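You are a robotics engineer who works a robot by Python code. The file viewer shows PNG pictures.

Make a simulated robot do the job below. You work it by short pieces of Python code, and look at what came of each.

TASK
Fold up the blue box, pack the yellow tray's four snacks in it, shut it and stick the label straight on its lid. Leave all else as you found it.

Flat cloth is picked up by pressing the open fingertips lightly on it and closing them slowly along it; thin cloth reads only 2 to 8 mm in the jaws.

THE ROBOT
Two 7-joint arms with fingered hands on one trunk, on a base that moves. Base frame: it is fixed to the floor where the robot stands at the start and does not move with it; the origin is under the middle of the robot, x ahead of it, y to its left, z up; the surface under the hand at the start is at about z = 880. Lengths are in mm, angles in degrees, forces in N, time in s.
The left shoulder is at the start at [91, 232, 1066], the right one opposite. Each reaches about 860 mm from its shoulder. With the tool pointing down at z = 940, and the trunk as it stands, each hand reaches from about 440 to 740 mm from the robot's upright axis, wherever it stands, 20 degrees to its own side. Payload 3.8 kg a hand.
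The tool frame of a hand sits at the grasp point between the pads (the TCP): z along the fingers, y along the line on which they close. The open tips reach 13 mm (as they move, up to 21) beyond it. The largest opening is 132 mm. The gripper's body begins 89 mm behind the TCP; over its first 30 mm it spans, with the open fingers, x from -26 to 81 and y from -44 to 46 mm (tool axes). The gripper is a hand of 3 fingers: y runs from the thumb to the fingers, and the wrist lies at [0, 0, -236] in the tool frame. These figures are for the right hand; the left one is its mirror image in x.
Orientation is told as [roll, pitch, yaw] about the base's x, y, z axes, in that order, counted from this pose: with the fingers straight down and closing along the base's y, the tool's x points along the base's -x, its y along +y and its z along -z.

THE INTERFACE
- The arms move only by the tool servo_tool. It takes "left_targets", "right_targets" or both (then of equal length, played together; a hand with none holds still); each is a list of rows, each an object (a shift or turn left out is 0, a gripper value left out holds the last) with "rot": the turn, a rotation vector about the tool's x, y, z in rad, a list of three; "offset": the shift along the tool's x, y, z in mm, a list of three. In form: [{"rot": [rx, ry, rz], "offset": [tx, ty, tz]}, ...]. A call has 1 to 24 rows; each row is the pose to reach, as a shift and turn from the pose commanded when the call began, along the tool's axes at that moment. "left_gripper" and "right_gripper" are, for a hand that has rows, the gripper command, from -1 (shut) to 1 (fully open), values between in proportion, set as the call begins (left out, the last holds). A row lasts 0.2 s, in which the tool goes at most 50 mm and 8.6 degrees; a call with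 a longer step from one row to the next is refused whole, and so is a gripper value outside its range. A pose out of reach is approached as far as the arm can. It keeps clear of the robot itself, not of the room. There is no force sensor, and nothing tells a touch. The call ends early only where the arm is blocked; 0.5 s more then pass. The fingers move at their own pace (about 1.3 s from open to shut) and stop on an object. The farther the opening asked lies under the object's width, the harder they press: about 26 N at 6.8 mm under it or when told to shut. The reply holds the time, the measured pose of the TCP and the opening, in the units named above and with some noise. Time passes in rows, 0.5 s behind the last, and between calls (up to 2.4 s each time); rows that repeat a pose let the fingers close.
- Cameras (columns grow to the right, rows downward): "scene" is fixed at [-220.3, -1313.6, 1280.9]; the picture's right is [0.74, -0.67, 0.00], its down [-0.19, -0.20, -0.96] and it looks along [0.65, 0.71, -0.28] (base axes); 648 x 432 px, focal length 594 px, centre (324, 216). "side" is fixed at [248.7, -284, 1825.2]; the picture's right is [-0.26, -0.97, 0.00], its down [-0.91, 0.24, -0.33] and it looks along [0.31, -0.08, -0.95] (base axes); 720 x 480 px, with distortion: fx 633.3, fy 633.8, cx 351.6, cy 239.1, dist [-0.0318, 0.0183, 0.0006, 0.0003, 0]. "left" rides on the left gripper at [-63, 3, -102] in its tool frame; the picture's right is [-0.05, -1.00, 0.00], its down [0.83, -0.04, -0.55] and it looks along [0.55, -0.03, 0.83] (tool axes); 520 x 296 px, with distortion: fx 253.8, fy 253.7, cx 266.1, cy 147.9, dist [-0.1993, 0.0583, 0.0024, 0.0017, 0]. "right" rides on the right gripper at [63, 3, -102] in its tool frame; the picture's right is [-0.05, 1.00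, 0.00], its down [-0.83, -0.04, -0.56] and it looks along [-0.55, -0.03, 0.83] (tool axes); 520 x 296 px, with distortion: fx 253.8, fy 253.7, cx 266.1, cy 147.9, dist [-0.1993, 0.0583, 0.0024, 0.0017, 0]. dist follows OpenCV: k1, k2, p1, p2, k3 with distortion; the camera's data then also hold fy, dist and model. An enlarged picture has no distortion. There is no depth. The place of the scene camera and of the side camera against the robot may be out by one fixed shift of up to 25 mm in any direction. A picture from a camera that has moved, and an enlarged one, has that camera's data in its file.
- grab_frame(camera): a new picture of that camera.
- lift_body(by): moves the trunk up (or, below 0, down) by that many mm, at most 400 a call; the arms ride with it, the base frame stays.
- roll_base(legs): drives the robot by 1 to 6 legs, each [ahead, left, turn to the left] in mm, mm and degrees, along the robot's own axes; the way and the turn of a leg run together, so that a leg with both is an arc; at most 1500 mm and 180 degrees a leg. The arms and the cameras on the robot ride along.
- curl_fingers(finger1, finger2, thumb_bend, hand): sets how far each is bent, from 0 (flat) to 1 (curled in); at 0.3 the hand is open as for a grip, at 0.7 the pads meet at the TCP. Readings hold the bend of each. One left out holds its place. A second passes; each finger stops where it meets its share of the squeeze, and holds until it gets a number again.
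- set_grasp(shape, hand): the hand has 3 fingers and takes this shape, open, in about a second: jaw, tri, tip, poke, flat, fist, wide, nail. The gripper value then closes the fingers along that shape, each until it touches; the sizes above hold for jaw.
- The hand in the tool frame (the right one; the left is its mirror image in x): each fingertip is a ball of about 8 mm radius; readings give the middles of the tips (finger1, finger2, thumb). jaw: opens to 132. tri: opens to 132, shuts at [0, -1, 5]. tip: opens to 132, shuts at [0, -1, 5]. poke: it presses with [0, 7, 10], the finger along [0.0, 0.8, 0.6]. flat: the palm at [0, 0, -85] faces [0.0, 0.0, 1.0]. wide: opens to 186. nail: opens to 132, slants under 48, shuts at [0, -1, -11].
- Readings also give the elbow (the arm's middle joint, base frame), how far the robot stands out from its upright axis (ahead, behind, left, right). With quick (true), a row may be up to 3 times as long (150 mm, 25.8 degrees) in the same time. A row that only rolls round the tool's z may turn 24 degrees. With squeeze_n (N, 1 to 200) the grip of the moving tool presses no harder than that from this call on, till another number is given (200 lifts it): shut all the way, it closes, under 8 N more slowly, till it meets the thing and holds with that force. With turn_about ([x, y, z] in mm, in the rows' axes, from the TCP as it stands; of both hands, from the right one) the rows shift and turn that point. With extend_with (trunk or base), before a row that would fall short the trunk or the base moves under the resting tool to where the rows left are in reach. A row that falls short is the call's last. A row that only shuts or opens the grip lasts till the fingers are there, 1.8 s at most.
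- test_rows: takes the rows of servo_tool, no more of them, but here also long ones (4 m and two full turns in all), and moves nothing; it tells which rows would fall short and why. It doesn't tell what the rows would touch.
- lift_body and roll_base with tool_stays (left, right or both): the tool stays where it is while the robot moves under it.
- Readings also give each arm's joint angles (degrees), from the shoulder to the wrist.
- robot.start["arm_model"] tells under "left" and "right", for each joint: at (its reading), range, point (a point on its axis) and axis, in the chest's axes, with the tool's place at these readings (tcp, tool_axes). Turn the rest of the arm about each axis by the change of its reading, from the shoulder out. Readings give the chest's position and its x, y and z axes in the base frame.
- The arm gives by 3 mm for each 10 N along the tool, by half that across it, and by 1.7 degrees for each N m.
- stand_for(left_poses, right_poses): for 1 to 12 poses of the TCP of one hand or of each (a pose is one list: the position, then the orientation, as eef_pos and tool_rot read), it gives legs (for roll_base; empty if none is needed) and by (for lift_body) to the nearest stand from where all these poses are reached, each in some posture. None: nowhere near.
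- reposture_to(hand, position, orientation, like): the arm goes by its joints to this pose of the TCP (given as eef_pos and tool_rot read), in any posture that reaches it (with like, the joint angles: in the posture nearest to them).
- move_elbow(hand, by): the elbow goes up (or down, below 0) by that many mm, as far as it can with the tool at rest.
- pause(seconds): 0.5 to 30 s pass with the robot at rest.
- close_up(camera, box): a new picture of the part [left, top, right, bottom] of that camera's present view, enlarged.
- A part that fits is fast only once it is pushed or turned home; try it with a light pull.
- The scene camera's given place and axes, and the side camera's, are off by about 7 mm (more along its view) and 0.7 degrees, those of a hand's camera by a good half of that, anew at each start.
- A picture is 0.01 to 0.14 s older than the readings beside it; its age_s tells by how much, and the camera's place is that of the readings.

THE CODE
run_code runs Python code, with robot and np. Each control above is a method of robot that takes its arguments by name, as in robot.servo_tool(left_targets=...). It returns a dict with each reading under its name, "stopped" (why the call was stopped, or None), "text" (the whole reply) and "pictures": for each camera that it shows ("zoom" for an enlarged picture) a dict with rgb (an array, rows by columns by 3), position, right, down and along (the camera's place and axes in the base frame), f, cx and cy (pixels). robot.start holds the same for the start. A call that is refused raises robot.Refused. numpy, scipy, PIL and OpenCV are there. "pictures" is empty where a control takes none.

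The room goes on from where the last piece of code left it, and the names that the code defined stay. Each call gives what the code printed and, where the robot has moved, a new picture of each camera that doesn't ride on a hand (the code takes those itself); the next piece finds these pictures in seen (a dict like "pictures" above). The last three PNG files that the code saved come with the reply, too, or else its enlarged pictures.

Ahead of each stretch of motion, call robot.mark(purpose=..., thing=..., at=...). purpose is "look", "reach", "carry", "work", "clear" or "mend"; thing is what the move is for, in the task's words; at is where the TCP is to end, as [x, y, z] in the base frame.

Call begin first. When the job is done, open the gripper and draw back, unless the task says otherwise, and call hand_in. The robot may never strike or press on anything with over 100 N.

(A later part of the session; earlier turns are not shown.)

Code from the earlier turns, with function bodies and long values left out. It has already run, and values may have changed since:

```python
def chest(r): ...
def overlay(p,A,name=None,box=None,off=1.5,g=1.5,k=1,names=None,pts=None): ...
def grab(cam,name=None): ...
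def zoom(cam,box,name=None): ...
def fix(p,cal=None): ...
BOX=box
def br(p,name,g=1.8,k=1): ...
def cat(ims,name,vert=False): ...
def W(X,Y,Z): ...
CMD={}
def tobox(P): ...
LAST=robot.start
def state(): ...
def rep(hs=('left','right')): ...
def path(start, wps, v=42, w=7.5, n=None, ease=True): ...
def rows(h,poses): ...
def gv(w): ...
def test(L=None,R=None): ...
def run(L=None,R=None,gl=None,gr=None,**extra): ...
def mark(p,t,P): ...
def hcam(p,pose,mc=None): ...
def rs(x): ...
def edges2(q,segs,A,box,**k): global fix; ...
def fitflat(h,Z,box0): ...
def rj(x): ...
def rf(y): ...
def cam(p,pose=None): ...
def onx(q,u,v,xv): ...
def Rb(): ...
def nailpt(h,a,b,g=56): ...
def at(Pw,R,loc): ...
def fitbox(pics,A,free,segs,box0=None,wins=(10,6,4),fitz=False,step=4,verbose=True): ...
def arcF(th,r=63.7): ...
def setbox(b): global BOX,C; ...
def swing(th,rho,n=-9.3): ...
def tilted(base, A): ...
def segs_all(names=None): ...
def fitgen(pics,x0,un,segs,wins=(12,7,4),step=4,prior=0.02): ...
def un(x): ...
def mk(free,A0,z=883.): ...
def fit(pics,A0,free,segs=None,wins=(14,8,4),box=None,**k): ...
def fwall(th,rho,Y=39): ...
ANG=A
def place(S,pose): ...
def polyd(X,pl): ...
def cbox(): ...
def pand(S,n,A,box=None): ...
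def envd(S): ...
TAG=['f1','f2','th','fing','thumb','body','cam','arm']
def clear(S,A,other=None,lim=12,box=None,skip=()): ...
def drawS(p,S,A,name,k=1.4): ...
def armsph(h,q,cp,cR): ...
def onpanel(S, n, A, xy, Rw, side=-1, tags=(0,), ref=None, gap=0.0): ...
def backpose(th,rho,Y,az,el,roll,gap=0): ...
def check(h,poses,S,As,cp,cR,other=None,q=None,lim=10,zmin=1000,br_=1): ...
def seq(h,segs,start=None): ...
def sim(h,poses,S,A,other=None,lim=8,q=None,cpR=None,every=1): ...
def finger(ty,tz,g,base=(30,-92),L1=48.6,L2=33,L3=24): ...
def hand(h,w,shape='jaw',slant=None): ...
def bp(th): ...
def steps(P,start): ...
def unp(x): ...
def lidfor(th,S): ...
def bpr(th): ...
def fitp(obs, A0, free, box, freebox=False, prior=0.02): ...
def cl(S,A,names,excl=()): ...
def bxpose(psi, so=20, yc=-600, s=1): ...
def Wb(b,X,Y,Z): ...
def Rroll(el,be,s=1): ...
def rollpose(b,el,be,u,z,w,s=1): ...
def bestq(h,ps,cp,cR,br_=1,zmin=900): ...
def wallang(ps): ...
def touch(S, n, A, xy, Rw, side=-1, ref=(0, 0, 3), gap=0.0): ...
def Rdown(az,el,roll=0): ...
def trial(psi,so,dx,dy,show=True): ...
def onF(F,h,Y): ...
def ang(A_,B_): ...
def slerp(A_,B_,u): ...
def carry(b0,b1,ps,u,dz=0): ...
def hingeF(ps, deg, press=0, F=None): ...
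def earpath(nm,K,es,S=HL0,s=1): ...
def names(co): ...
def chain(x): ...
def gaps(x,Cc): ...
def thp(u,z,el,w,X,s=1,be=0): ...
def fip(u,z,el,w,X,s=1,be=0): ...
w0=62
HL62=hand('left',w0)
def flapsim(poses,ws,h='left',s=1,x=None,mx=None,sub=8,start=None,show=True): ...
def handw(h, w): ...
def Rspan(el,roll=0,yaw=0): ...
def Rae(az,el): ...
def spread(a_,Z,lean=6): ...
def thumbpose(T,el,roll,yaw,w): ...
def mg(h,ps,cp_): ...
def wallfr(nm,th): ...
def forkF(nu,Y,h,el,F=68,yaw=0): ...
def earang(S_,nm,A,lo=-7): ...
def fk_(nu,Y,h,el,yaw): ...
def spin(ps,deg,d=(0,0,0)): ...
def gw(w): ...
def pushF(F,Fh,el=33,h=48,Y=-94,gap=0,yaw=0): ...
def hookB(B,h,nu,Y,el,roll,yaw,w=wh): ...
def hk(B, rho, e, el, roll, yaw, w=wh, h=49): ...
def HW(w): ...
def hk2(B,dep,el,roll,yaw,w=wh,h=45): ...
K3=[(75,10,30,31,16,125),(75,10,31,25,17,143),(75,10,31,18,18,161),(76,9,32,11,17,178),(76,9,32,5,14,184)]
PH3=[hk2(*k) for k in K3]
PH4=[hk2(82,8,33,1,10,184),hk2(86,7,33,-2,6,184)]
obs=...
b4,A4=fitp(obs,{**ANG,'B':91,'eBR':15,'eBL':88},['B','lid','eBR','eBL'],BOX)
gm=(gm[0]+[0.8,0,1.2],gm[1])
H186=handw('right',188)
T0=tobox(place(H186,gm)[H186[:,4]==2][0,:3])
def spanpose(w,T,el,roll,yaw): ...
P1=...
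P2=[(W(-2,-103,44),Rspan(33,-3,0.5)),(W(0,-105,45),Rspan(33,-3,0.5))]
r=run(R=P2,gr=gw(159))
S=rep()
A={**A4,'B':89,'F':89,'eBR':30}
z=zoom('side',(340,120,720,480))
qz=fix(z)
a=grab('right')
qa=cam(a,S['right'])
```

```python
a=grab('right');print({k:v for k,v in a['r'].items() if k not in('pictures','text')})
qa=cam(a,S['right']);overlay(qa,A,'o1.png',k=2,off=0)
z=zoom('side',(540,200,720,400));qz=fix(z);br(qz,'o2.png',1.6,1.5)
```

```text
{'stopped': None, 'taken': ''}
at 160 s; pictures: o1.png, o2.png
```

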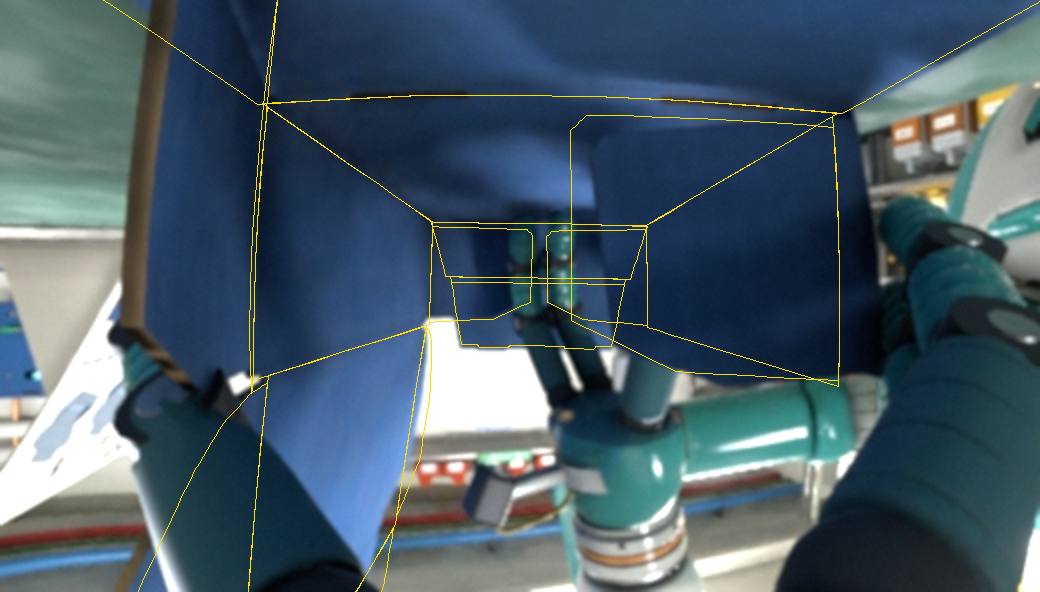

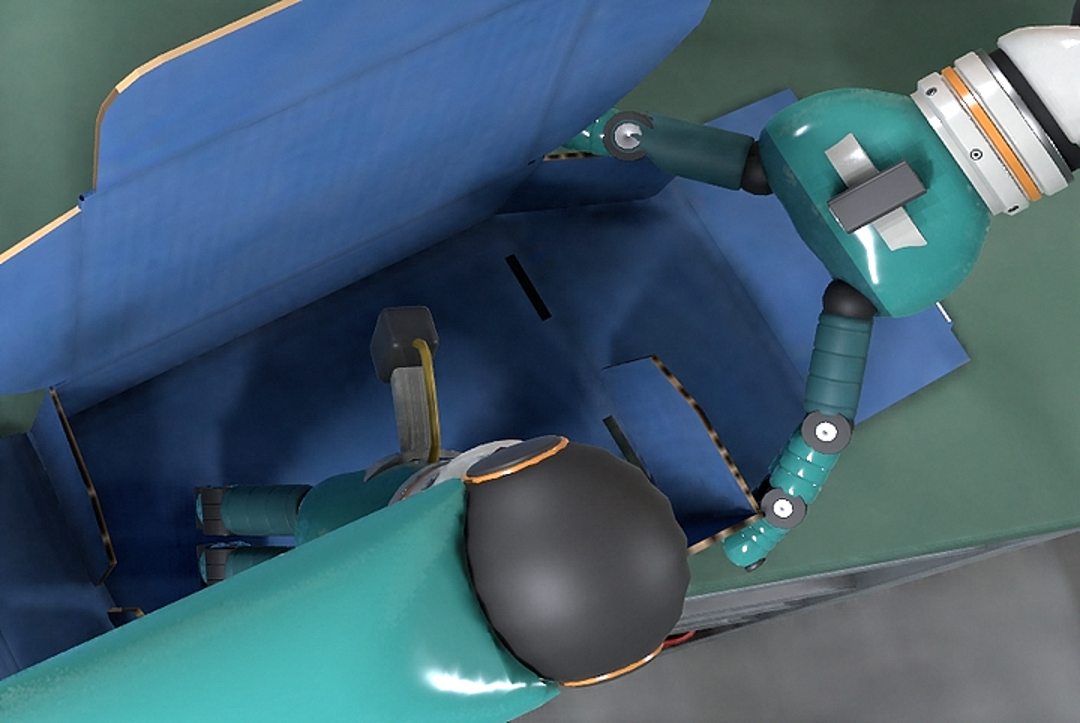

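```python
P2=[(W(0,-108,45.5),Rspan(33,-3,0.5)),(W(0,-111,46),Rspan(33,-3,0.5)),(W(0,-111,46),Rspan(33,-3,0.5))]
r=run(R=P2,gr=gw(146));assert not r['stopped']
S=rep()
a=grab('right');qa=cam(a,S['right']);overlay(qa,A,'o1.png',k=2,off=0)
z=zoom('side',(420,180,720,440));qz=fix(z);overlay(qz,A,'o2.png',k=1.6,off=0,g=1.7)
```

```text
NOTE ["right joints allow a turn about the tool's z of: [200.0, -190.0]"]
t 160.7 stopped None base [-178.2, -598.4, 0.1] chest [-131.7, -595.3, 1053.4]
left tcp [ 345.2 -577.   899.7] rpy [  1.  -11.9 -12. ] lag [ 1.6 -0.8  7.7] rotlag [ 1.  -0.1 -0. ] w 62.0 jaw [0.51, 0.51, 0.51]
   q [121.  46. -73. 101. -92.  89. -20.] elbow [227.2, -281.2, 1110.3] tips [[-12.1, 38.5, 5.0], [12.0, 38.9, 5.4], [0.8, -40.0, 4.6]] 
   tips in box [[9.6, 52.3, 19.0], [-12.0, 61.7, 13.6], [-31.9, -15.5, 15.4]]
right tcp [ 385.7 -704.7  925.8] rpy [ -5.1 -56.8 107.2] lag [-0.2 -0.4  0.8] rotlag [ 0.  -0.3  0.4] w 168.8 wide [0.17, 0.14, 0.0]
   q [116.  71. -91.  80. -19.  65.  -1.] elbow [162.9, -1035.3, 1107.2] tips [[12.3, 88.1, -4.3], [-11.5, 90.9, -6.3], [0.1, -93.5, -8.1]] 
   tips in box [[-87.3, -125.5, 34.6], [-91.6, -114.4, 55.4], [93.1, -114.2, 55.7]]
at 161 s; pictures: scene, side, o1.png, o2.png
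```

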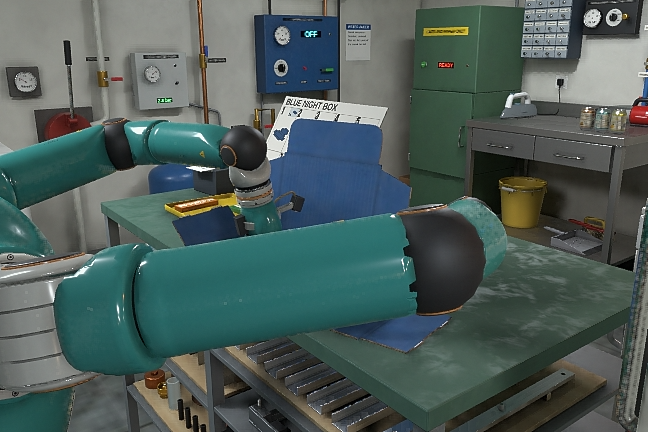

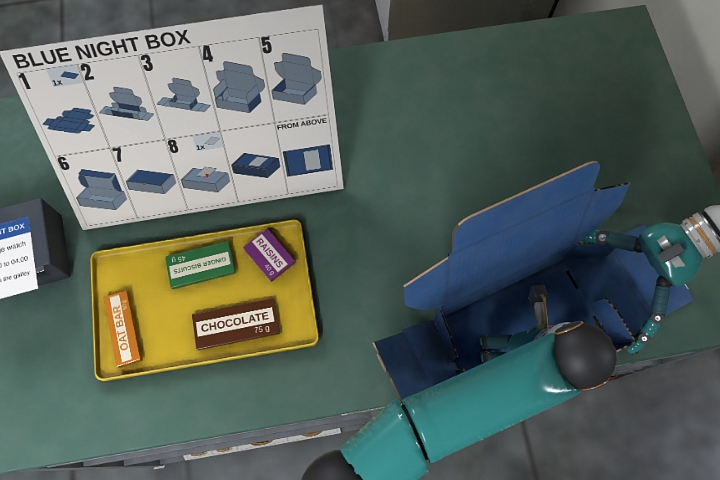

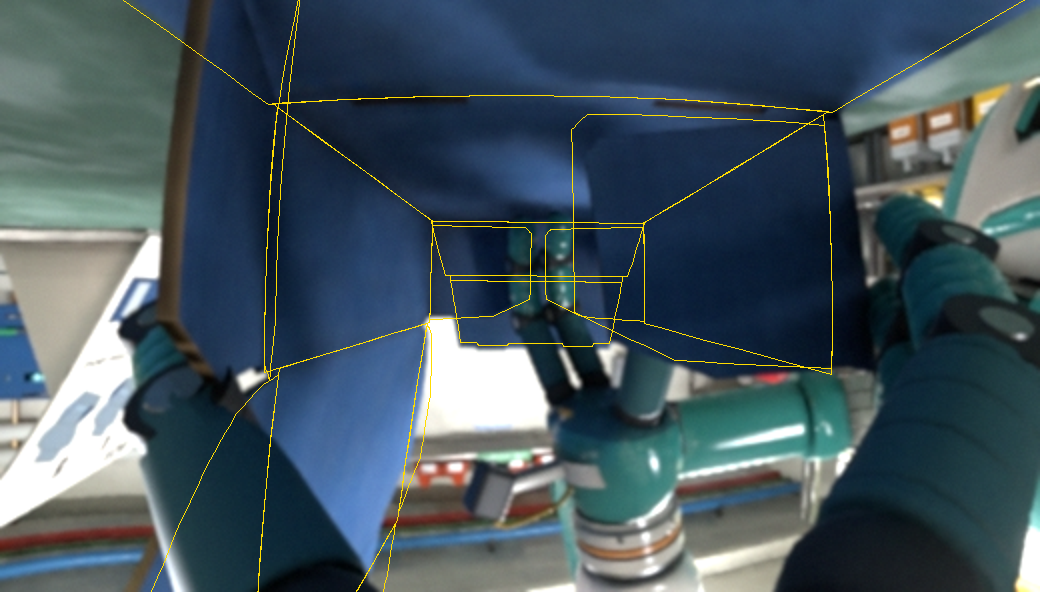

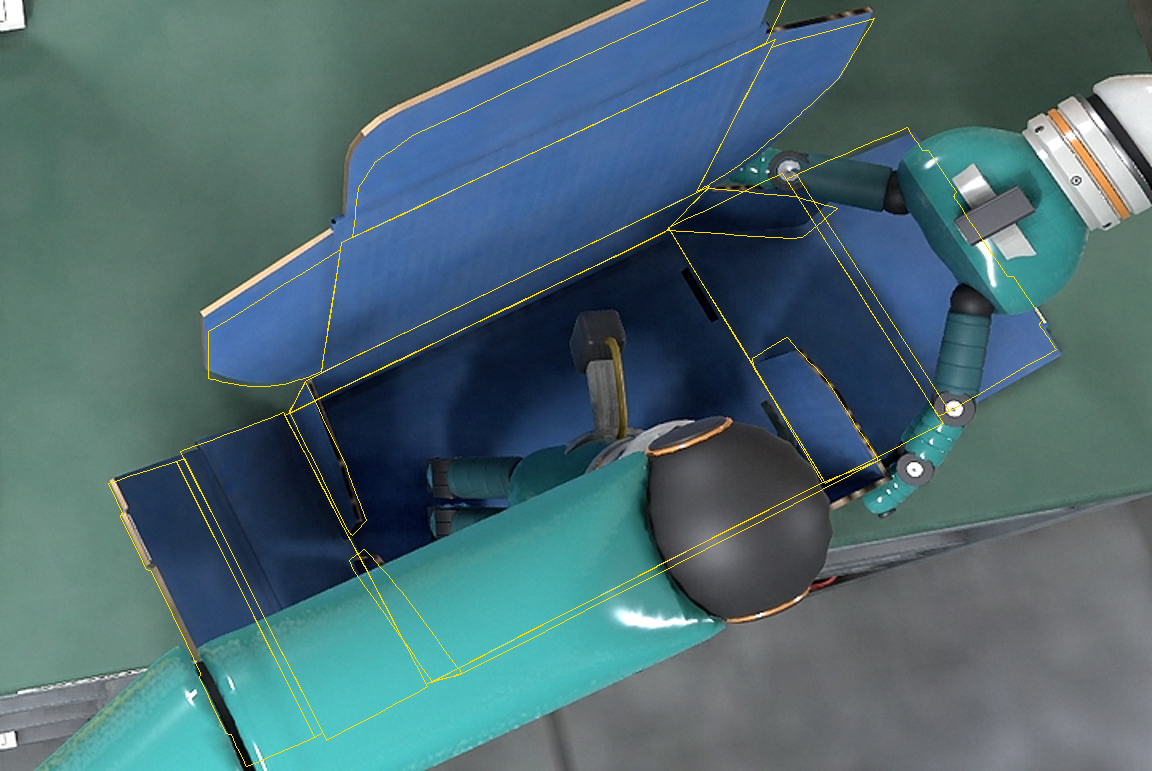

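```python
P2=[(W(0,-108,45),Rspan(33,-3,0.5)),(W(0,-104,44),Rspan(33,-3,0.2)),(W(0,-104,44),Rspan(33,-3,0.2))]
r=run(R=P2);assert not r['stopped']
S=rep()
a=grab('right');qa=cam(a,S['right']);overlay(qa,A,'o1.png',k=2,off=0)
z=zoom('side',(420,180,720,440));qz=fix(z);overlay(qz,A,'o2.png',k=1.6,off=0,g=1.7)
```

```text
NOTE ["right joints allow a turn about the tool's z of: [200.0, -190.0]"]
t 162.1 stopped None base [-178.3, -598.4, 0.0] chest [-131.9, -595.8, 1053.4]
left tcp [ 345.  -577.5  899.8] rpy [  1.2 -12.  -12. ] lag [ 1.4 -1.3  7.8] rotlag [ 1.1 -0.2  0. ] w 62.1 jaw [0.51, 0.51, 0.51]
   q [121.  46. -73. 101. -92.  89. -20.] elbow [227.2, -281.2, 1110.3] tips [[-12.1, 38.5, 5.0], [12.0, 38.9, 5.4], [0.8, -40.0, 4.6]] 
   tips in box [[9.3, 51.9, 19.2], [-12.3, 61.2, 13.8], [-32.1, -15.9, 15.3]]
right tcp [ 385.  -701.1  924.5] rpy [ -5.4 -56.7 106.4] lag [ 0.4 -3.7  1.5] rotlag [-0.1 -0.5 -0.4] w 168.9 wide [0.19, 0.15, 0.0]
   q [116.  72. -91.  82. -19.  64.  -0.] elbow [163.3, -1035.6, 1110.1] tips [[11.7, 86.2, -3.4], [-12.2, 89.1, -6.1], [0.4, -92.3, -7.3]] 
   tips in box [[-85.7, -119.1, 33.1], [-90.0, -108.4, 54.4], [91.8, -111.7, 53.9]]
at 162 s; pictures: scene, side, o1.png, o2.png
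```

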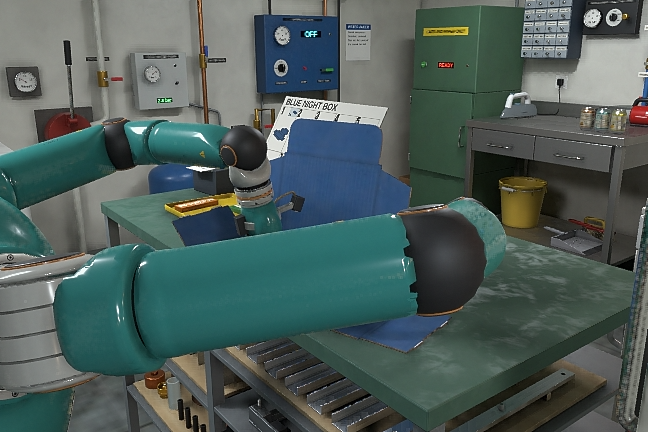

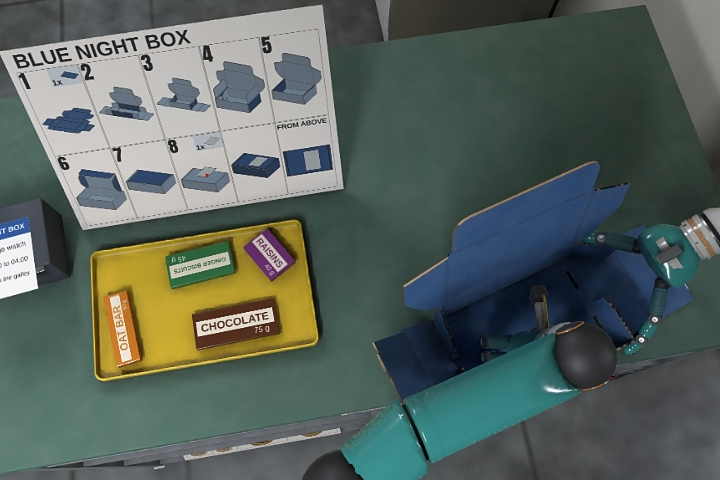

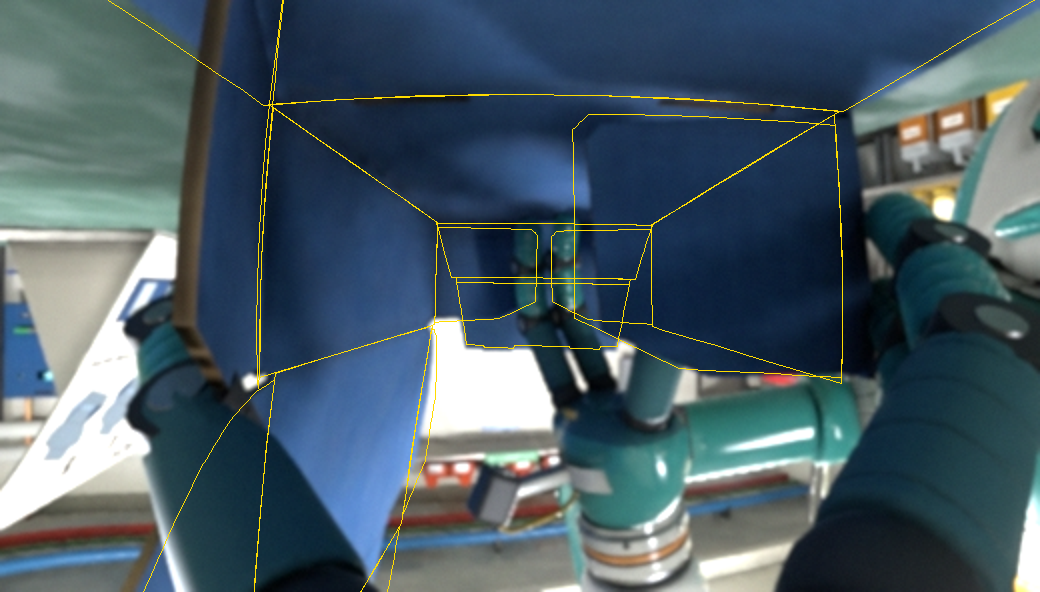

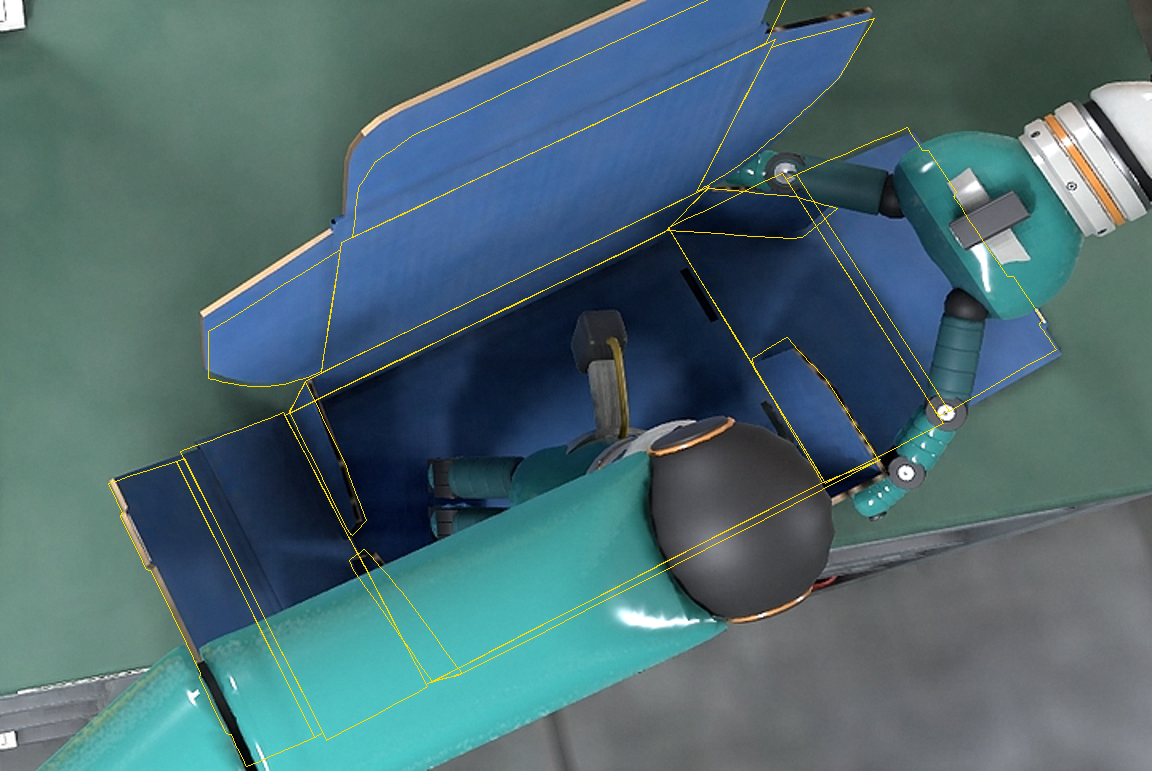

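```python
ANG.update(B=87,F=86,lid=-8.5,eBL=88,eFL=87,eBR=24,eFR=89,oL=48,sL=6,iL=6)
l0=CMD['left'];g0=CMD['right']
LE=thp(128,105,24,w0,-12,be=5)
wp=[(l0[0]+Rb()@[-3,0,40],l0[1]),(W(-22,55,120),slerp(l0[1],LE[1],0.18)),(W(-22,150,178),slerp(l0[1],LE[1],0.5)),(W(-16,255,150),slerp(l0[1],LE[1],0.85)),LE]
L=path(l0,wp,v=44,w=8.2)
Rr=[(W(0,-106.5,44.5),g0[1])]
print(len(L),steps(L,l0));cp,cR=chest(LAST)
sim('left',L,HL62,ANG,other=place(HW(166),g0),lim=16,every=3)
t_=robot.test_rows(left_targets=rows('left',L));print(t_['text'].split('\n')[0])
```

```text
11 [(22, np.float64(0.0)), (43, np.float64(4.3)), (44, np.float64(7.3)), (41, np.float64(8.1)), (42, np.float64(8.2)), (39, np.float64(8.2)), (37, np.float64(8.2)), (37, np.float64(8.2)), (33, np.float64(7.4)), (44, np.float64(5.6)), (22, np.float64(2.8))]
l 0 [-20.  23.  35.] [125  48 -76 101 -88  87 -21]  floor:f2 14.4
l 3 [-22.  87. 140.] [126  70 -67 108 -72  80 -26]  
l 6 [-19. 194. 166.] [106  98 -55 111 -48  65 -46]  iL:f2 11.0
l 9 [-13. 261.  92.] [ 83 111 -63 110 -10  50 -89]  
l 10 [-12. 264.  70.] [ 80 110 -65 110  -4  49 -97]  
every row is in reach
at 162 s; pictures: scene, side
```

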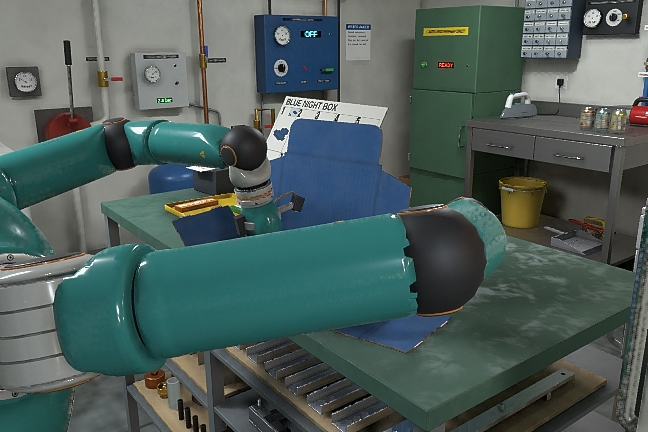

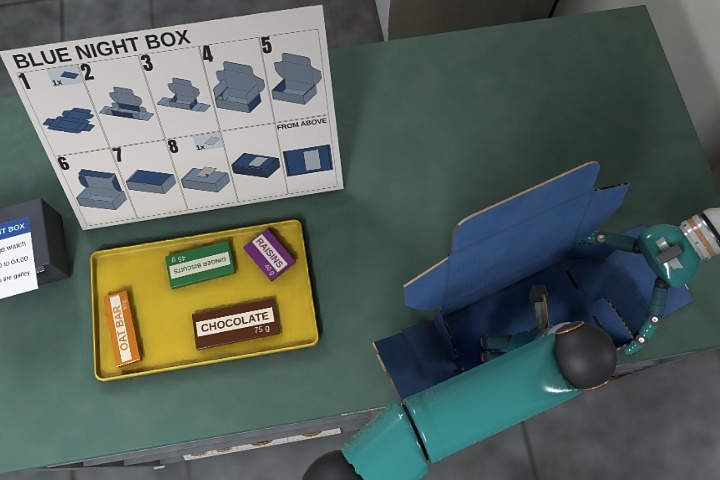

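```python
wp[2]=(W(-22,155,190),wp[2][1]);wp[3]=(W(-16,258,156),wp[3][1])
L=path(l0,wp,v=44,w=8.2)
mark('reach','left side wall of the blue box',LE[0])
r=run(L=L,R=Rr);assert not r['stopped']
S=rep()
z=zoom('side',(340,120,720,480));qz=fix(z)
b3,A3=fit([qz],ANG,['B','lid','F'],segs=segs_all(['iR','dL','dR','tuck','F']),wins=(10,5,3))
overlay(qz,A3,'o2.png',k=1.7,off=0,box=b3,g=1.7)
a=grab('right');qa=cam(a,S['right']);b=grab('left');qb=cam(b,S['left'])
cat([overlay(qa,A3,None,k=1.8,off=0,box=b3),overlay(qb,A3,None,k=1.8,off=0,box=b3,names=['oL','sL','iL','F','eFL','dL'])],'o1.png',vert=True)
```

```text
NOTE ["left joints allow a turn about the tool's z of: [70.0, -270.0]", "right joints allow a turn about the tool's z of: [200.0, -190.0]"]
t 165.7 stopped None base [-178.2, -598.4, 0.1] chest [-131.6, -595.7, 1056.2]
left tcp [ 303.6 -336.   947.5] rpy [-66.1  -2.2  15. ] lag [-2.2  1.9 -2. ] rotlag [ 0.  -0.2 -0. ] w 61.9 jaw [0.51, 0.51, 0.51]
   q [ 66. 110. -52. 109.  -3.  49. -98.] elbow [-29.7, -51.7, 1135.4] tips [[-12.1, 38.5, 5.0], [12.0, 38.9, 5.4], [0.8, -40.0, 4.6]] 
   tips in box [[-1.6, 278.1, 31.8], [-25.5, 276.0, 30.3], [-14.7, 245.6, 103.2]]
right tcp [ 386.1 -700.2  924.8] rpy [ -5.  -56.7 106.3] lag [ 1.1 -0.4  1.3] rotlag [-0.1 -0.3 -0.2] w 165.4 wide [0.2, 0.17, 0.01]
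   q [115.  71. -91.  81. -19.  64.  -1.] elbow [161.7, -1036.2, 1110.2] tips [[12.5, 84.9, -1.4], [-12.7, 88.0, -4.0], [0.0, -90.9, -6.9]] 
   tips in box [[-83.1, -117.5, 32.1], [-87.6, -106.0, 54.4], [91.7, -110.2, 53.9]]
['B', 'lid', 'F'] [145] [ 365.5 -593.7    9.4   88.2  -11.    88.1] rms 0.44
at 166 s; pictures: scene, side, o2.png, o1.png
```

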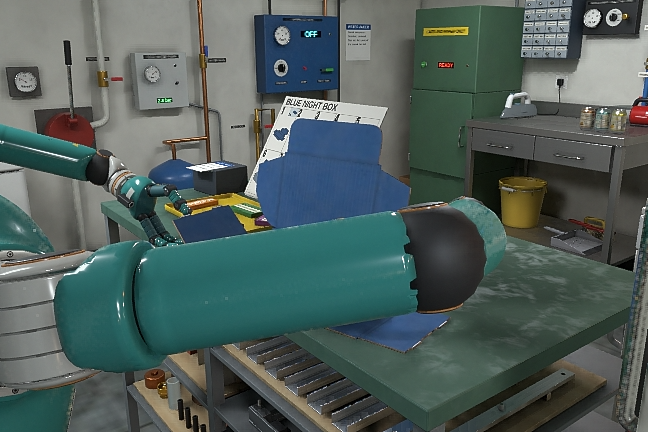

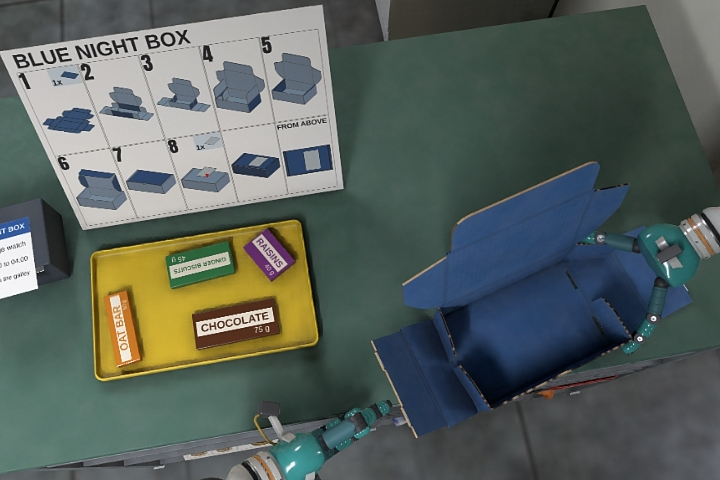

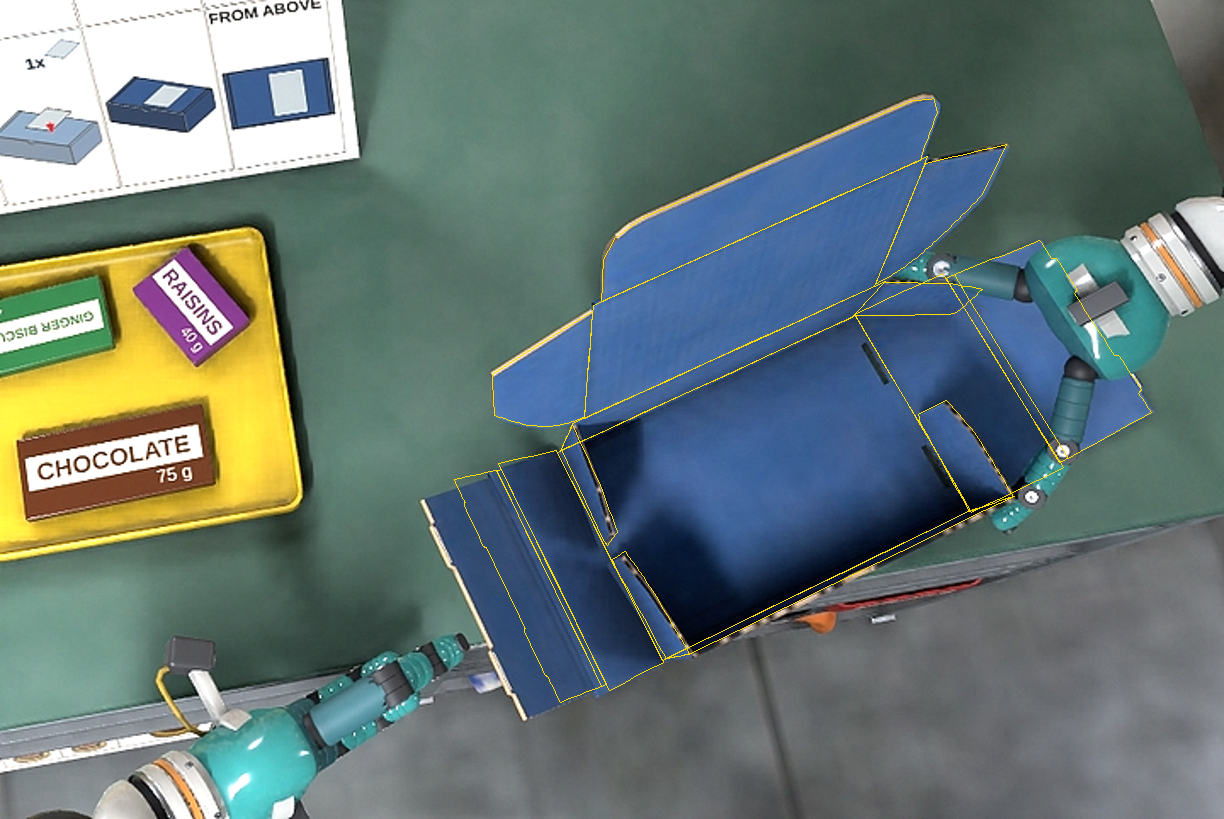

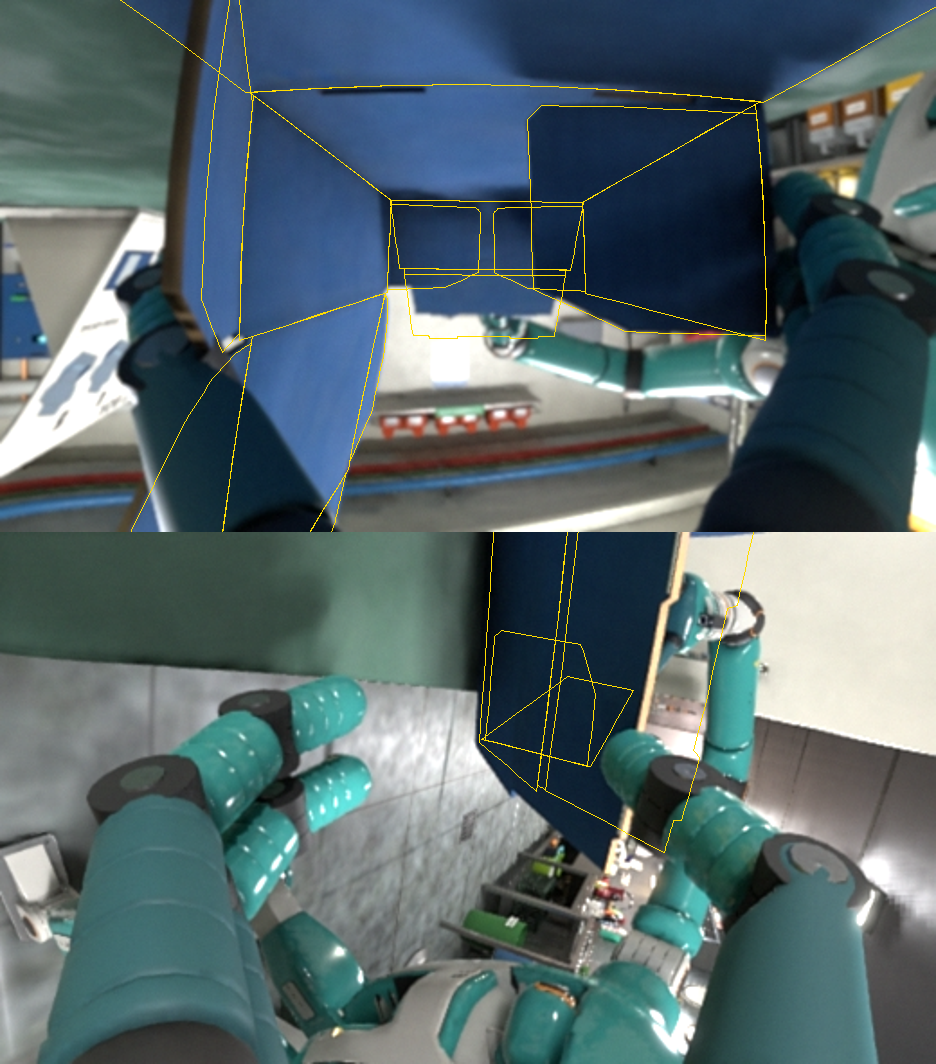

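```python
setbox(b3); ANG.update(A3)
qs=grab('side','s.png'); qc=grab('scene','c.png'); ql=grab('left','l.png'); qr=grab('right','r.png')
print(type(qs), qs.keys())
print(state()); 
print(CMD)
print(LAST['text'] if 'text' in LAST else LAST)
cat([br(ql,'l.png',1.5,1.4),br(qr,'r.png',1.5,1.4)],'lr.png') if False else None
```

```text
<class 'dict'> dict_keys(['position', 'right', 'down', 'along', 'f', 'cx', 'cy', 'fy', 'dist', 'model', 'age_s', 'rgb', 'cam', 'r'])
{'r': {'stopped': None, 'text': "t: 165.7\nleft_eef_pos: [303.6, -336.0, 947.5]\nleft_tool_rot: [-66.1, -2.2, 15.0]\nleft_grip_width: 61.9\nleft_shape: jaw\nleft_bend: [0.51, 0.51, 0.51]\nleft_fingertips: [[-12.1, 38.5, 5.0], [12.0, 38.9, 5.4], [0.8, -40.0, 4.6]]\nleft_joint angles: [66.5, 109.7, -52.2, 109.4, -3.4, 48.6, -97.5]\nleft_elbow: [-29.7, -51.7, 1135.4]\nright_eef_pos: [386.1, -700.2, 924.8]\nright_tool_rot: [-5.0, -56.7, 106.3]\nright_grip_width: 165.4\nright_shape: wide\nright_bend: [0.2, 0.17, 0.01]\nright_fingertips: [[12.5, 84.9, -1.4], [-12.7, 88.0, -4.0], [0.0, -90.9, -6.9]]\nright_joint angles: [115.3, 71.2, -91.4, 81.3, -19.4, 63.8, -0.7]\nright_elbow: [161.7, -1036.2, 1110.2]\nleft joints allow a turn about the tool's z of: [70.0, -270.0]\nright joints allow a turn about the tool's z of: [200.0, -190.0]\ntrunk travel left (down, up): [-354.0, 127.0]\nrobot x, y, heading: [-178.2, -598.4, 0.1]\nstands out: [666.0, 280.0, 616.0, 516.0]\nchest position: [-131.6, -595.7, 1056.2]\nchest axes: [[0.8793, 0.0024, -0.4762], [-0.0026, 1.0, 0.0001], [0.4762, 0.0012, 0.8793]]", 't': 165.7, 'left_eef_pos': [303.6, -336.0, 947.5], 'left_tool_rot': [-66.1, -2.2, 15.0], 'left_grip_width': 61.9, 'left_shape': 'jaw', 'left_bend': [0.51, 0.51, 0.51], 'left_fingertips': [[-12.1, 38.5, 5.0], [12.0, 38.9, 5.4], [0.8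, -40.0, 4.6]], 'left_joint angles': [66.5, 109.7, -52.2, 109.4, -3.4, 48.6, -97.5], 'left_elbow': [-29.7, -51.7, 1135.4], 'right_eef_pos': [386.1, -700.2, 924.8], 'right_tool_rot': [-5.0, -56.7, 106.3], 'right_grip_width': 165.4, 'right_shape': 'wide', 'right_bend': [0.2, 0.17, 0.01], 'right_fingertips': [[12.5, 84.9, -1.4], [-12.7, 88.0, -4.0], [0.0, -90.9, -6.9]], 'right_joint angles': [115.3, 71.2, -91.4, 81.3, -19.4, 63.8, -0.7], 'right_elbow': [161.7, -1036.2, 1110.2], 'trunk travel left (down, up)': [-354.0, 127.0], 'robot x, y, heading': [-178.2, -598.4, 0.1], 'stands out': [666.0, 280.0, 616.0, 516.0], 'chest position': [-131.6, -595.7, 1056.2], 'chest axes': [[0.8793, 0.0024, -0.4762], [-0.0026, 1.0, 0.0001], [0.4762, 0.0012, 0.8793]], 'pictures': {}, 'arm_model': {'left': {'at': [148.6, 39.47, -72.18, 96.28, -56.86, 98.0, 3.86], 'range': [[-66.0, 170.0], [-23.0, 147.0], [-147.0, 147.0], [2.0, 144.0], [-164.0, 164.0], [-115.0, 115.0], [-172.0, 172.0]], 'point': [[20.0, 173.9, 0.0], [30.6, 231.7, 36.1], [77.3, 244.2, 119.9], [183.9, 244.3, 321.0], [185.9, 150.8, 355.7], [160.5, -49.1, 374.0], [187.3, -49.2, 325.9]], 'axis': [[0.0, -0.9553, -0.2955], [-0.8535, -0.154, 0.4978], [-0.4822, -0.1288, -0.8666], [0.873, -0.1532, -0.463], [0.1255, 0.988, -0.0904], [0.8719, -0.0664, 0.4852], [-0.4862, 0.0009, 0.8739]], 'slides': [False, False, False, False, False, False, False], 'tcp': [275.4, -49.3, 167.5], 'tool_axes': [[-0.8739, -0.001, -0.4862], [-0.0005, 1.0, -0.0013], [0.4862, -0.0009, -0.8739]]}, 'right': {'at': [87.6, 141.24, -33.12, 115.76, -45.07, 104.68, 107.76], 'range': [[-66.0, 170.0], [-23.0, 147.0], [-147.0, 147.0], [2.0, 144.0], [-164.0, 164.0], [-115.0, 115.0], [-172.0, 172.0]], 'point': [[20.0, -173.9, 0.0], [40.4, -237.1, 18.7], [-13.7, -313.0, 44.5],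 [-125.5, -491.6, 130.6], [-69.2, -485.0, 212.6], [68.8, -425.2, 348.0], [95.5, -425.3, 299.9]], 'axis': [[0.0, -0.9553, 0.2955], [-0.0419, -0.2953, -0.9545], [-0.5594, -0.7846, 0.2673], [-0.6704, 0.6179, 0.4108], [0.6821, 0.2954, 0.6689], [-0.2668, 0.9522, -0.1484], [0.4857, -0.0001, -0.8741]], 'slides': [False, False, False, False, False, False, False], 'tcp': [183.6, -425.3, 141.4], 'tool_axes': [[-0.8741, -0.0003, -0.4857], [-0.0002, 1.0, -0.0003], [0.4857, -0.0001, -0.8741]]}}, "left joints allow a turn about the tool's z of": [70.0, -270.0], "right joints allow a turn about the tool's z of": [200.0, -190.0]}, 'left': (array([ 303.6, -336. ,  947.5]), array([[-1. , -0.1,  0.3],
       [-0.3,  0.4, -0.9],
       [-0. , -0.9, -0.4]])), 'left_tips': array([[-12.1,  38.5,   5. ],
       [ 12. ,  38.9,   5.4],
       [  0.8, -40. ,   4.6]]), 'left_w': array([[ 313.8, -321.8,  910.8],
       [ 290.6, -328.3,  909.3],
       [ 306.8, -356.3,  982.2]]), 'right': (array([ 386.1, -700.2,  924.8]), array([[ 0.2, -1. , -0.2],
       [-0.5, -0.2,  0.8],
       [-0.8, -0. , -0.5]])), 'right_tips': array([[ 12.5,  84.9,  -1.4],
       [-12.7,  88. ,  -4. ],
       [  0. , -90.9,  -6.9]]), 'right_w': array([[ 305.3, -725.7,  911.1],
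       [ 298.8, -715.3,  933.4],
       [ 475.9, -686.8,  932.9]])}
{'left': (array([ 305.8, -337.9,  949.5]), array([[-1. , -0.1,  0.3],
       [-0.3,  0.4, -0.9],
       [-0. , -0.9, -0.4]])), 'right': (array([ 385. , -699.8,  923.5]), array([[ 0.2, -1. , -0.2],
       [-0.5, -0.2,  0.8],
       [-0.8, -0. , -0.5]]))}
t: 165.7
left_eef_pos: [303.6, -336.0, 947.5]
left_tool_rot: [-66.1, -2.2, 15.0]
left_grip_width: 61.9
left_shape: jaw
left_bend: [0.51, 0.51, 0.51]
left_fingertips: [[-12.1, 38.5, 5.0], [12.0, 38.9, 5.4], [0.8, -40.0, 4.6]]
left_joint angles: [66.5, 109.7, -52.2, 109.4, -3.4, 48.6, -97.5]
left_elbow: [-29.7, -51.7, 1135.4]
right_eef_pos: [386.1, -700.2, 924.8]
right_tool_rot: [-5.0, -56.7, 106.3]
right_grip_width: 165.4
right_shape: wide
right_bend: [0.2, 0.17, 0.01]
right_fingertips: [[12.5, 84.9, -1.4], [-12.7, 88.0, -4.0], [0.0, -90.9, -6.9]]
right_joint angles: [115.3, 71.2, -91.4, 81.3, -19.4, 63.8, -0.7]
right_elbow: [161.7, -1036.2, 1110.2]
left joints allow a turn about the tool's z of: [70.0, -270.0]
right joints allow a turn about the tool's z of: [200.0, -190.0]
trunk travel left (down, up): [-354.0, 127.0]
robot x, y, heading: [-178.2, -598.4, 0.1]
stands out: [666.0, 280.0, 616.0, 516.0]
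chest position: [-131.6, -595.7, 1056.2]
chest axes: [[0.8793, 0.0024, -0.4762], [-0.0026, 1.0, 0.0001], [0.4762, 0.0012, 0.8793]]
at 166 s; pictures: c.png, l.png, r.png
```

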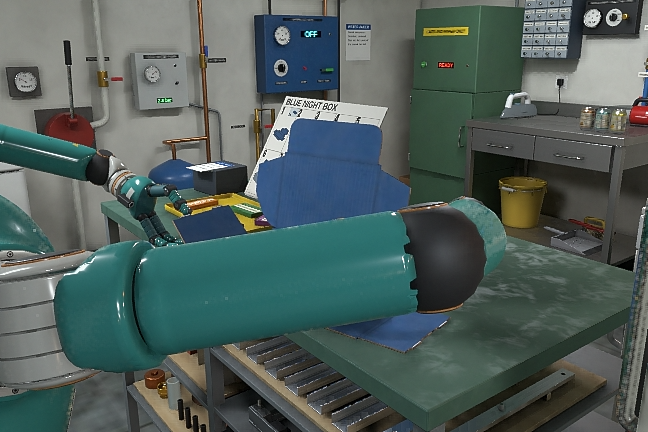

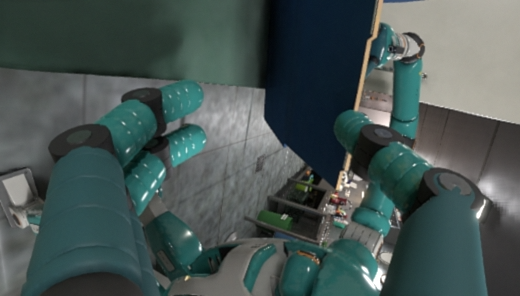

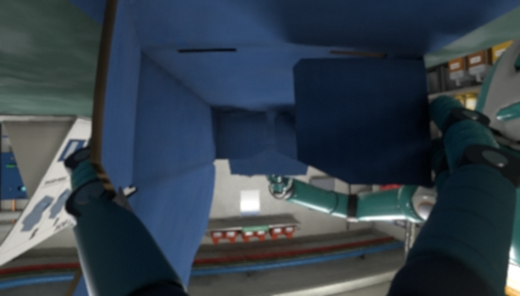

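```python
import inspect
print(TAG)
zs=fix(zoom('side',[330,150,690,440]))
A=dict(ANG);A.update(oL=36,sL=8,iL=8)
overlay(zs,A,'zs.png',off=0,g=1.5,k=1.4)
cat([overlay(fix(ql),A,None,off=0,k=1.8),overlay(fix(qr),A,None,off=0,k=1.8)],'lr.png',vert=True)
```

```text
['f1', 'f2', 'th', 'fing', 'thumb', 'body', 'cam', 'arm']
at 166 s; pictures: zs.png, lr.png
```

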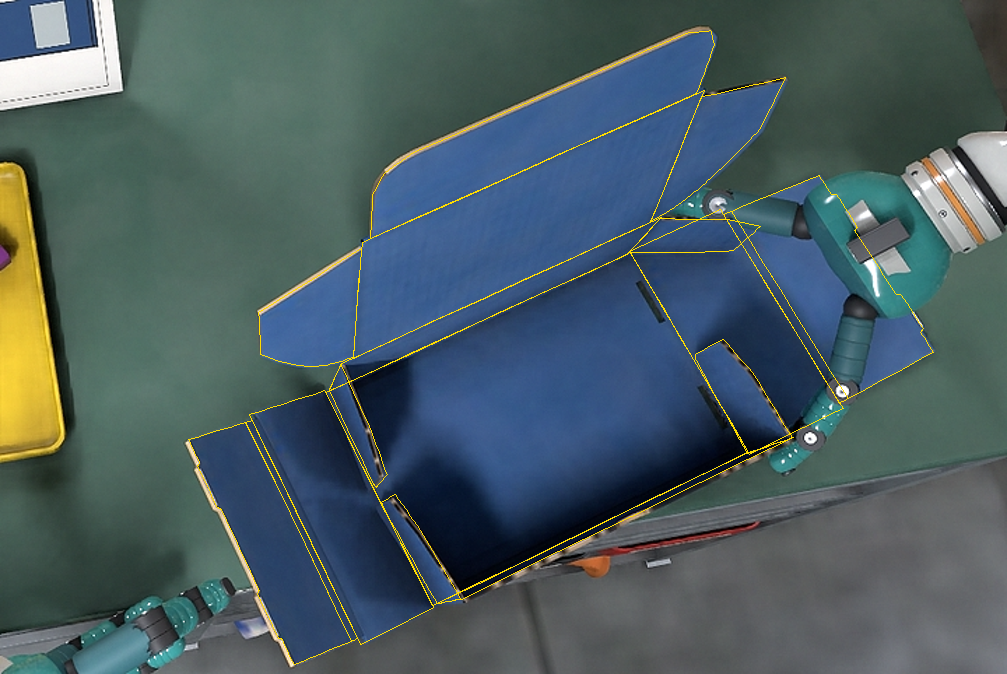

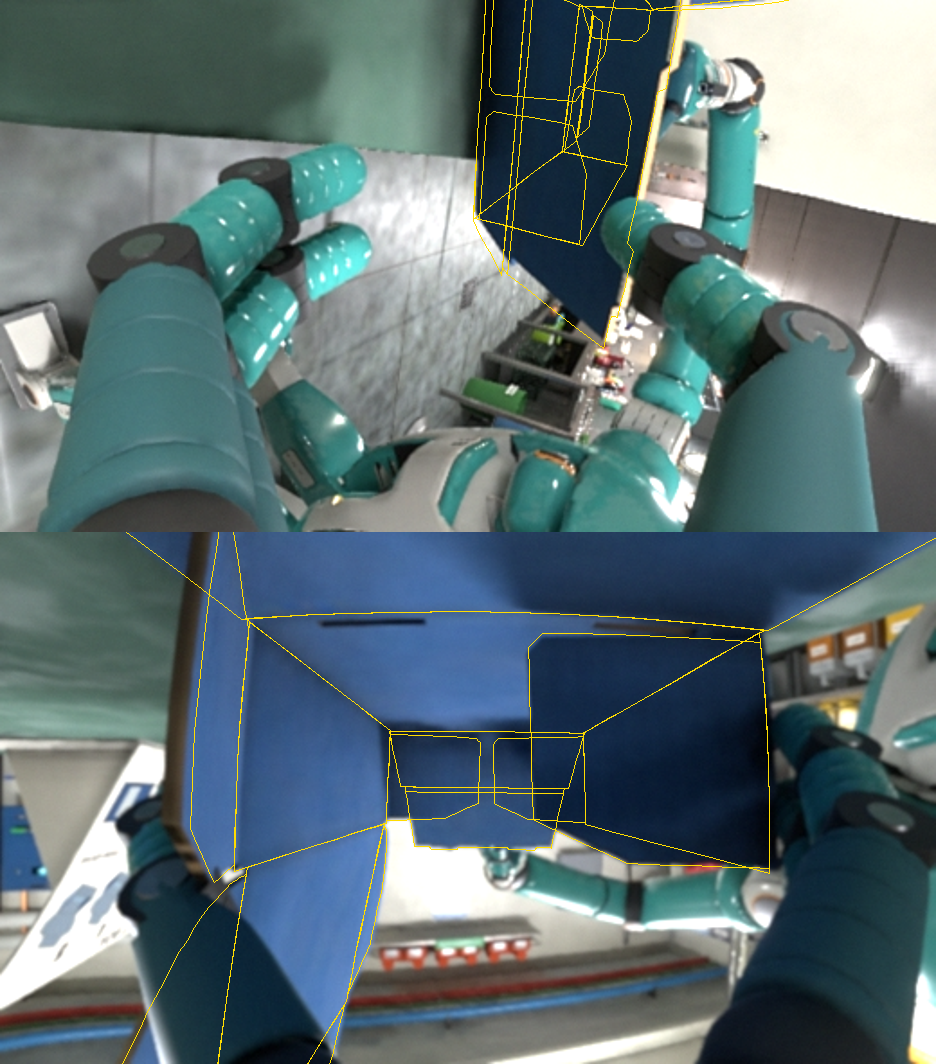

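```python
ANG.update(oL=36,sL=8,iL=8)
print(tobox(state()['left_w']))
w0=62
wp=[thp(122,88,26,w0,-12,be=5),thp(106,88,26,w0,-11,be=5),thp(88,100,25,w0,-10,be=5),thp(64,111,24,w0,-9,be=5),thp(36,118,23,w0,-8,be=5),thp(5,119,23,w0,-8,be=5),fip(10.5,45,25,w0,-8,be=5),fip(10,44,35,w0,-8,be=5),fip(10,43,45,w0,-8,be=5),fip(10,42,55,w0,-8,be=5)]
xs,mx_=flapsim(wp,[w0]*len(wp),x=[36,8,8],mx=[68,15,15],start=CMD['left'])
SR=place(handw('right',165),state()['right'])
As=[{**ANG,'oL':x[0],'sL':x[1],'iL':x[2]} for x in xs]
q_=sim('left',wp,hand('left',w0),As,other=SR,lim=12)
```

```text
[[ -6.7 276.6  31.8]
 [-30.7 274.1  30.3]
 [-19.2 243.8 103.2]]
[36.  8.  8.] 52 [] gap 12.3
[36.  8.  8.] 52 ['i:th', 'i:thumb'] gap -0.0
[43. 11. 11.] 65 ['i:th'] gap -0.0
[52. 15. 15.] 81 ['i:th'] gap -0.0
[58. 24. 21.] 104 ['i:th'] gap -0.0
[62. 36. 33.] 130 ['i:th', 'o:f2'] gap -0.0
[90. 22. 20.] 132 ['i:th', 'o:f2'] gap -0.1
[90. 31. 28.] 149 ['i:th', 'o:f2'] gap -0.0
[90. 40. 35.] 165 ['i:th', 'o:f2'] gap -0.0
[90. 47. 43.] 180 ['i:th', 'o:f2'] gap -0.0
l 0 [-12. 259.  54.] [ 66 107 -51 108  -9  49 -94]  iL:th 11.8, table:f1 8.3, table:fing 9.6
l 1 [-11. 243.  54.] [ 67 105 -50 109 -12  46 -90]  iL:th -0.5, iL:thumb -0.0, table:f1 8.3, table:fing 9.6
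l 2 [-10. 224.  66.] [ 68 103 -48 110 -14  45 -86]  iL:th -1.6, iL:thumb 1.4
l 3 [ -9. 200.  76.] [ 71 100 -47 112 -18  42 -81]  iL:th -2.2, iL:thumb 3.0
l 4 [ -8. 171.  83.] [ 74  97 -47 113 -23  39 -74]  iL:th -2.2, iL:thumb 4.6
l 5 [ -8. 140.  84.] [ 78  93 -49 115 -30  36 -66]  oL:f2 -0.0, oL:fing 4.5, sL:f1 10.2, sL:fing 10.7, iL:th -0.2, iL:thumb 5.3
l 6 [ -8. 114.  82.] [ 84  89 -54 116 -39  34 -57]  eFL:f2 -0.3, eFL:fing 5.2, eBL:f1 2.2, eBL:fing 7.8, oL:f2 -0.2, oL:fing 5.3, iL:th -0.3, iL:thumb 5.4
l 7 [ -8. 107.  79.] [ 97  88 -62 116 -54  40 -40]  eFL:f2 -0.6, eFL:fing 4.6, eBL:f1 1.8, eBL:fing 7.0, oL:f2 -0.0, oL:fing 5.1, iL:th -0.0, iL:thumb 5.3
l 8 [ -8. 101.  74.] [105  84 -65 115 -64  49 -28]  eFL:f2 -0.5, eFL:fing 4.4, eBL:f1 1.7, eBL:fing 6.6, oL:f2 -0.0, oL:fing 4.8, iL:th -0.0, iL:thumb 5.3
l 9 [-8. 96. 68.] [111  78 -67 113 -71  59 -20]  eFL:f2 -0.3, eFL:fing 4.0, eBL:f1 1.6, eBL:fing 5.9, oL:f2 -0.0, oL:fing 4.3, iL:th -0.0, iL:thumb 5.2
at 166 s; pictures: none, as the robot has not moved
```

```python
wp=[thp(116,89,26,w0,-11,be=5),thp(104,90,26,w0,-11,be=5),thp(88,100,25,w0,-10,be=5),thp(64,111,24,w0,-9,be=5),thp(36,118,23,w0,-8,be=5),thp(5,119,23,w0,-8,be=5),fip(10.5,45,25,w0,-8,be=5),fip(10,44,35,w0,-8,be=5),fip(10,43,45,w0,-8,be=5),fip(10,42,55,w0,-8,be=5)]
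L=path(CMD['left'],wp,v=16,w=5)
print(len(L));r=test(L=L)
if 'short' not in r['text']:
    mark('work','left side wall of the blue box',L[-1][0]);run(L=L);rep()
    ql=grab('left');qr=grab('right');zs=fix(zoom('side',[330,150,690,440]))
    A={**ANG,'oL':90,'sL':47,'iL':43}
    overlay(zs,A,'zs.png',off=0,g=1.5,k=1.4)
    cat([overlay(fix(ql),A,None,off=0,k=1.8),overlay(fix(qr),A,None,off=0,k=1.8)],'lr.png',vert=True)
```

```text
18
18 rows: every row is in reach
left fingertips at the last pose, as now bent (base frame): [[349.0, -469.0, 922.0], [326.0, -474.0, 920.0], [348.0, -535.0, 967.0]]
NOTE ["left joints allow a turn about the tool's z of: [150.0, -200.0]"]
t 169.8 stopped None base [-178.2, -598.4, 0.1] chest [-131.7, -595.6, 1055.9]
left tcp [ 341.6 -500.8  948.4] rpy [-35.3  -4.2  12.3] lag [ 0.1 -0.9  1. ] rotlag [-0.2 -0.1  0. ] w 62.7 jaw [0.51, 0.51, 0.52]
   q [115.  79. -73. 113. -69.  56. -21.] elbow [127.5, -125.8, 1127.5] tips [[-12.1, 38.5, 5.0], [12.0, 38.9, 5.4], [0.3, -40.8, 5.8]] 
   tips in box [[4.0, 124.7, 44.0], [-19.9, 123.6, 41.7], [-8.3, 58.9, 88.2]]
right tcp [ 385.9 -700.2  924.7] rpy [ -5.  -56.7 106.3] lag [ 0.9 -0.4  1.2] rotlag [-0.1 -0.3 -0.2] w 165.1 wide [0.2, 0.17, 0.01]
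   q [115.  71. -92.  81. -19.  64.  -1.] elbow [162.5, -1034.4, 1108.2] tips [[12.5, 84.9, -1.4], [-12.7, 88.0, -4.0], [0.0, -90.9, -6.9]] 
   tips in box [[-81.1, -120.4, 32.0], [-85.9, -109.0, 54.3], [93.5, -109.9, 53.8]]
at 170 s; pictures: scene, side, zs.png, lr.png
```

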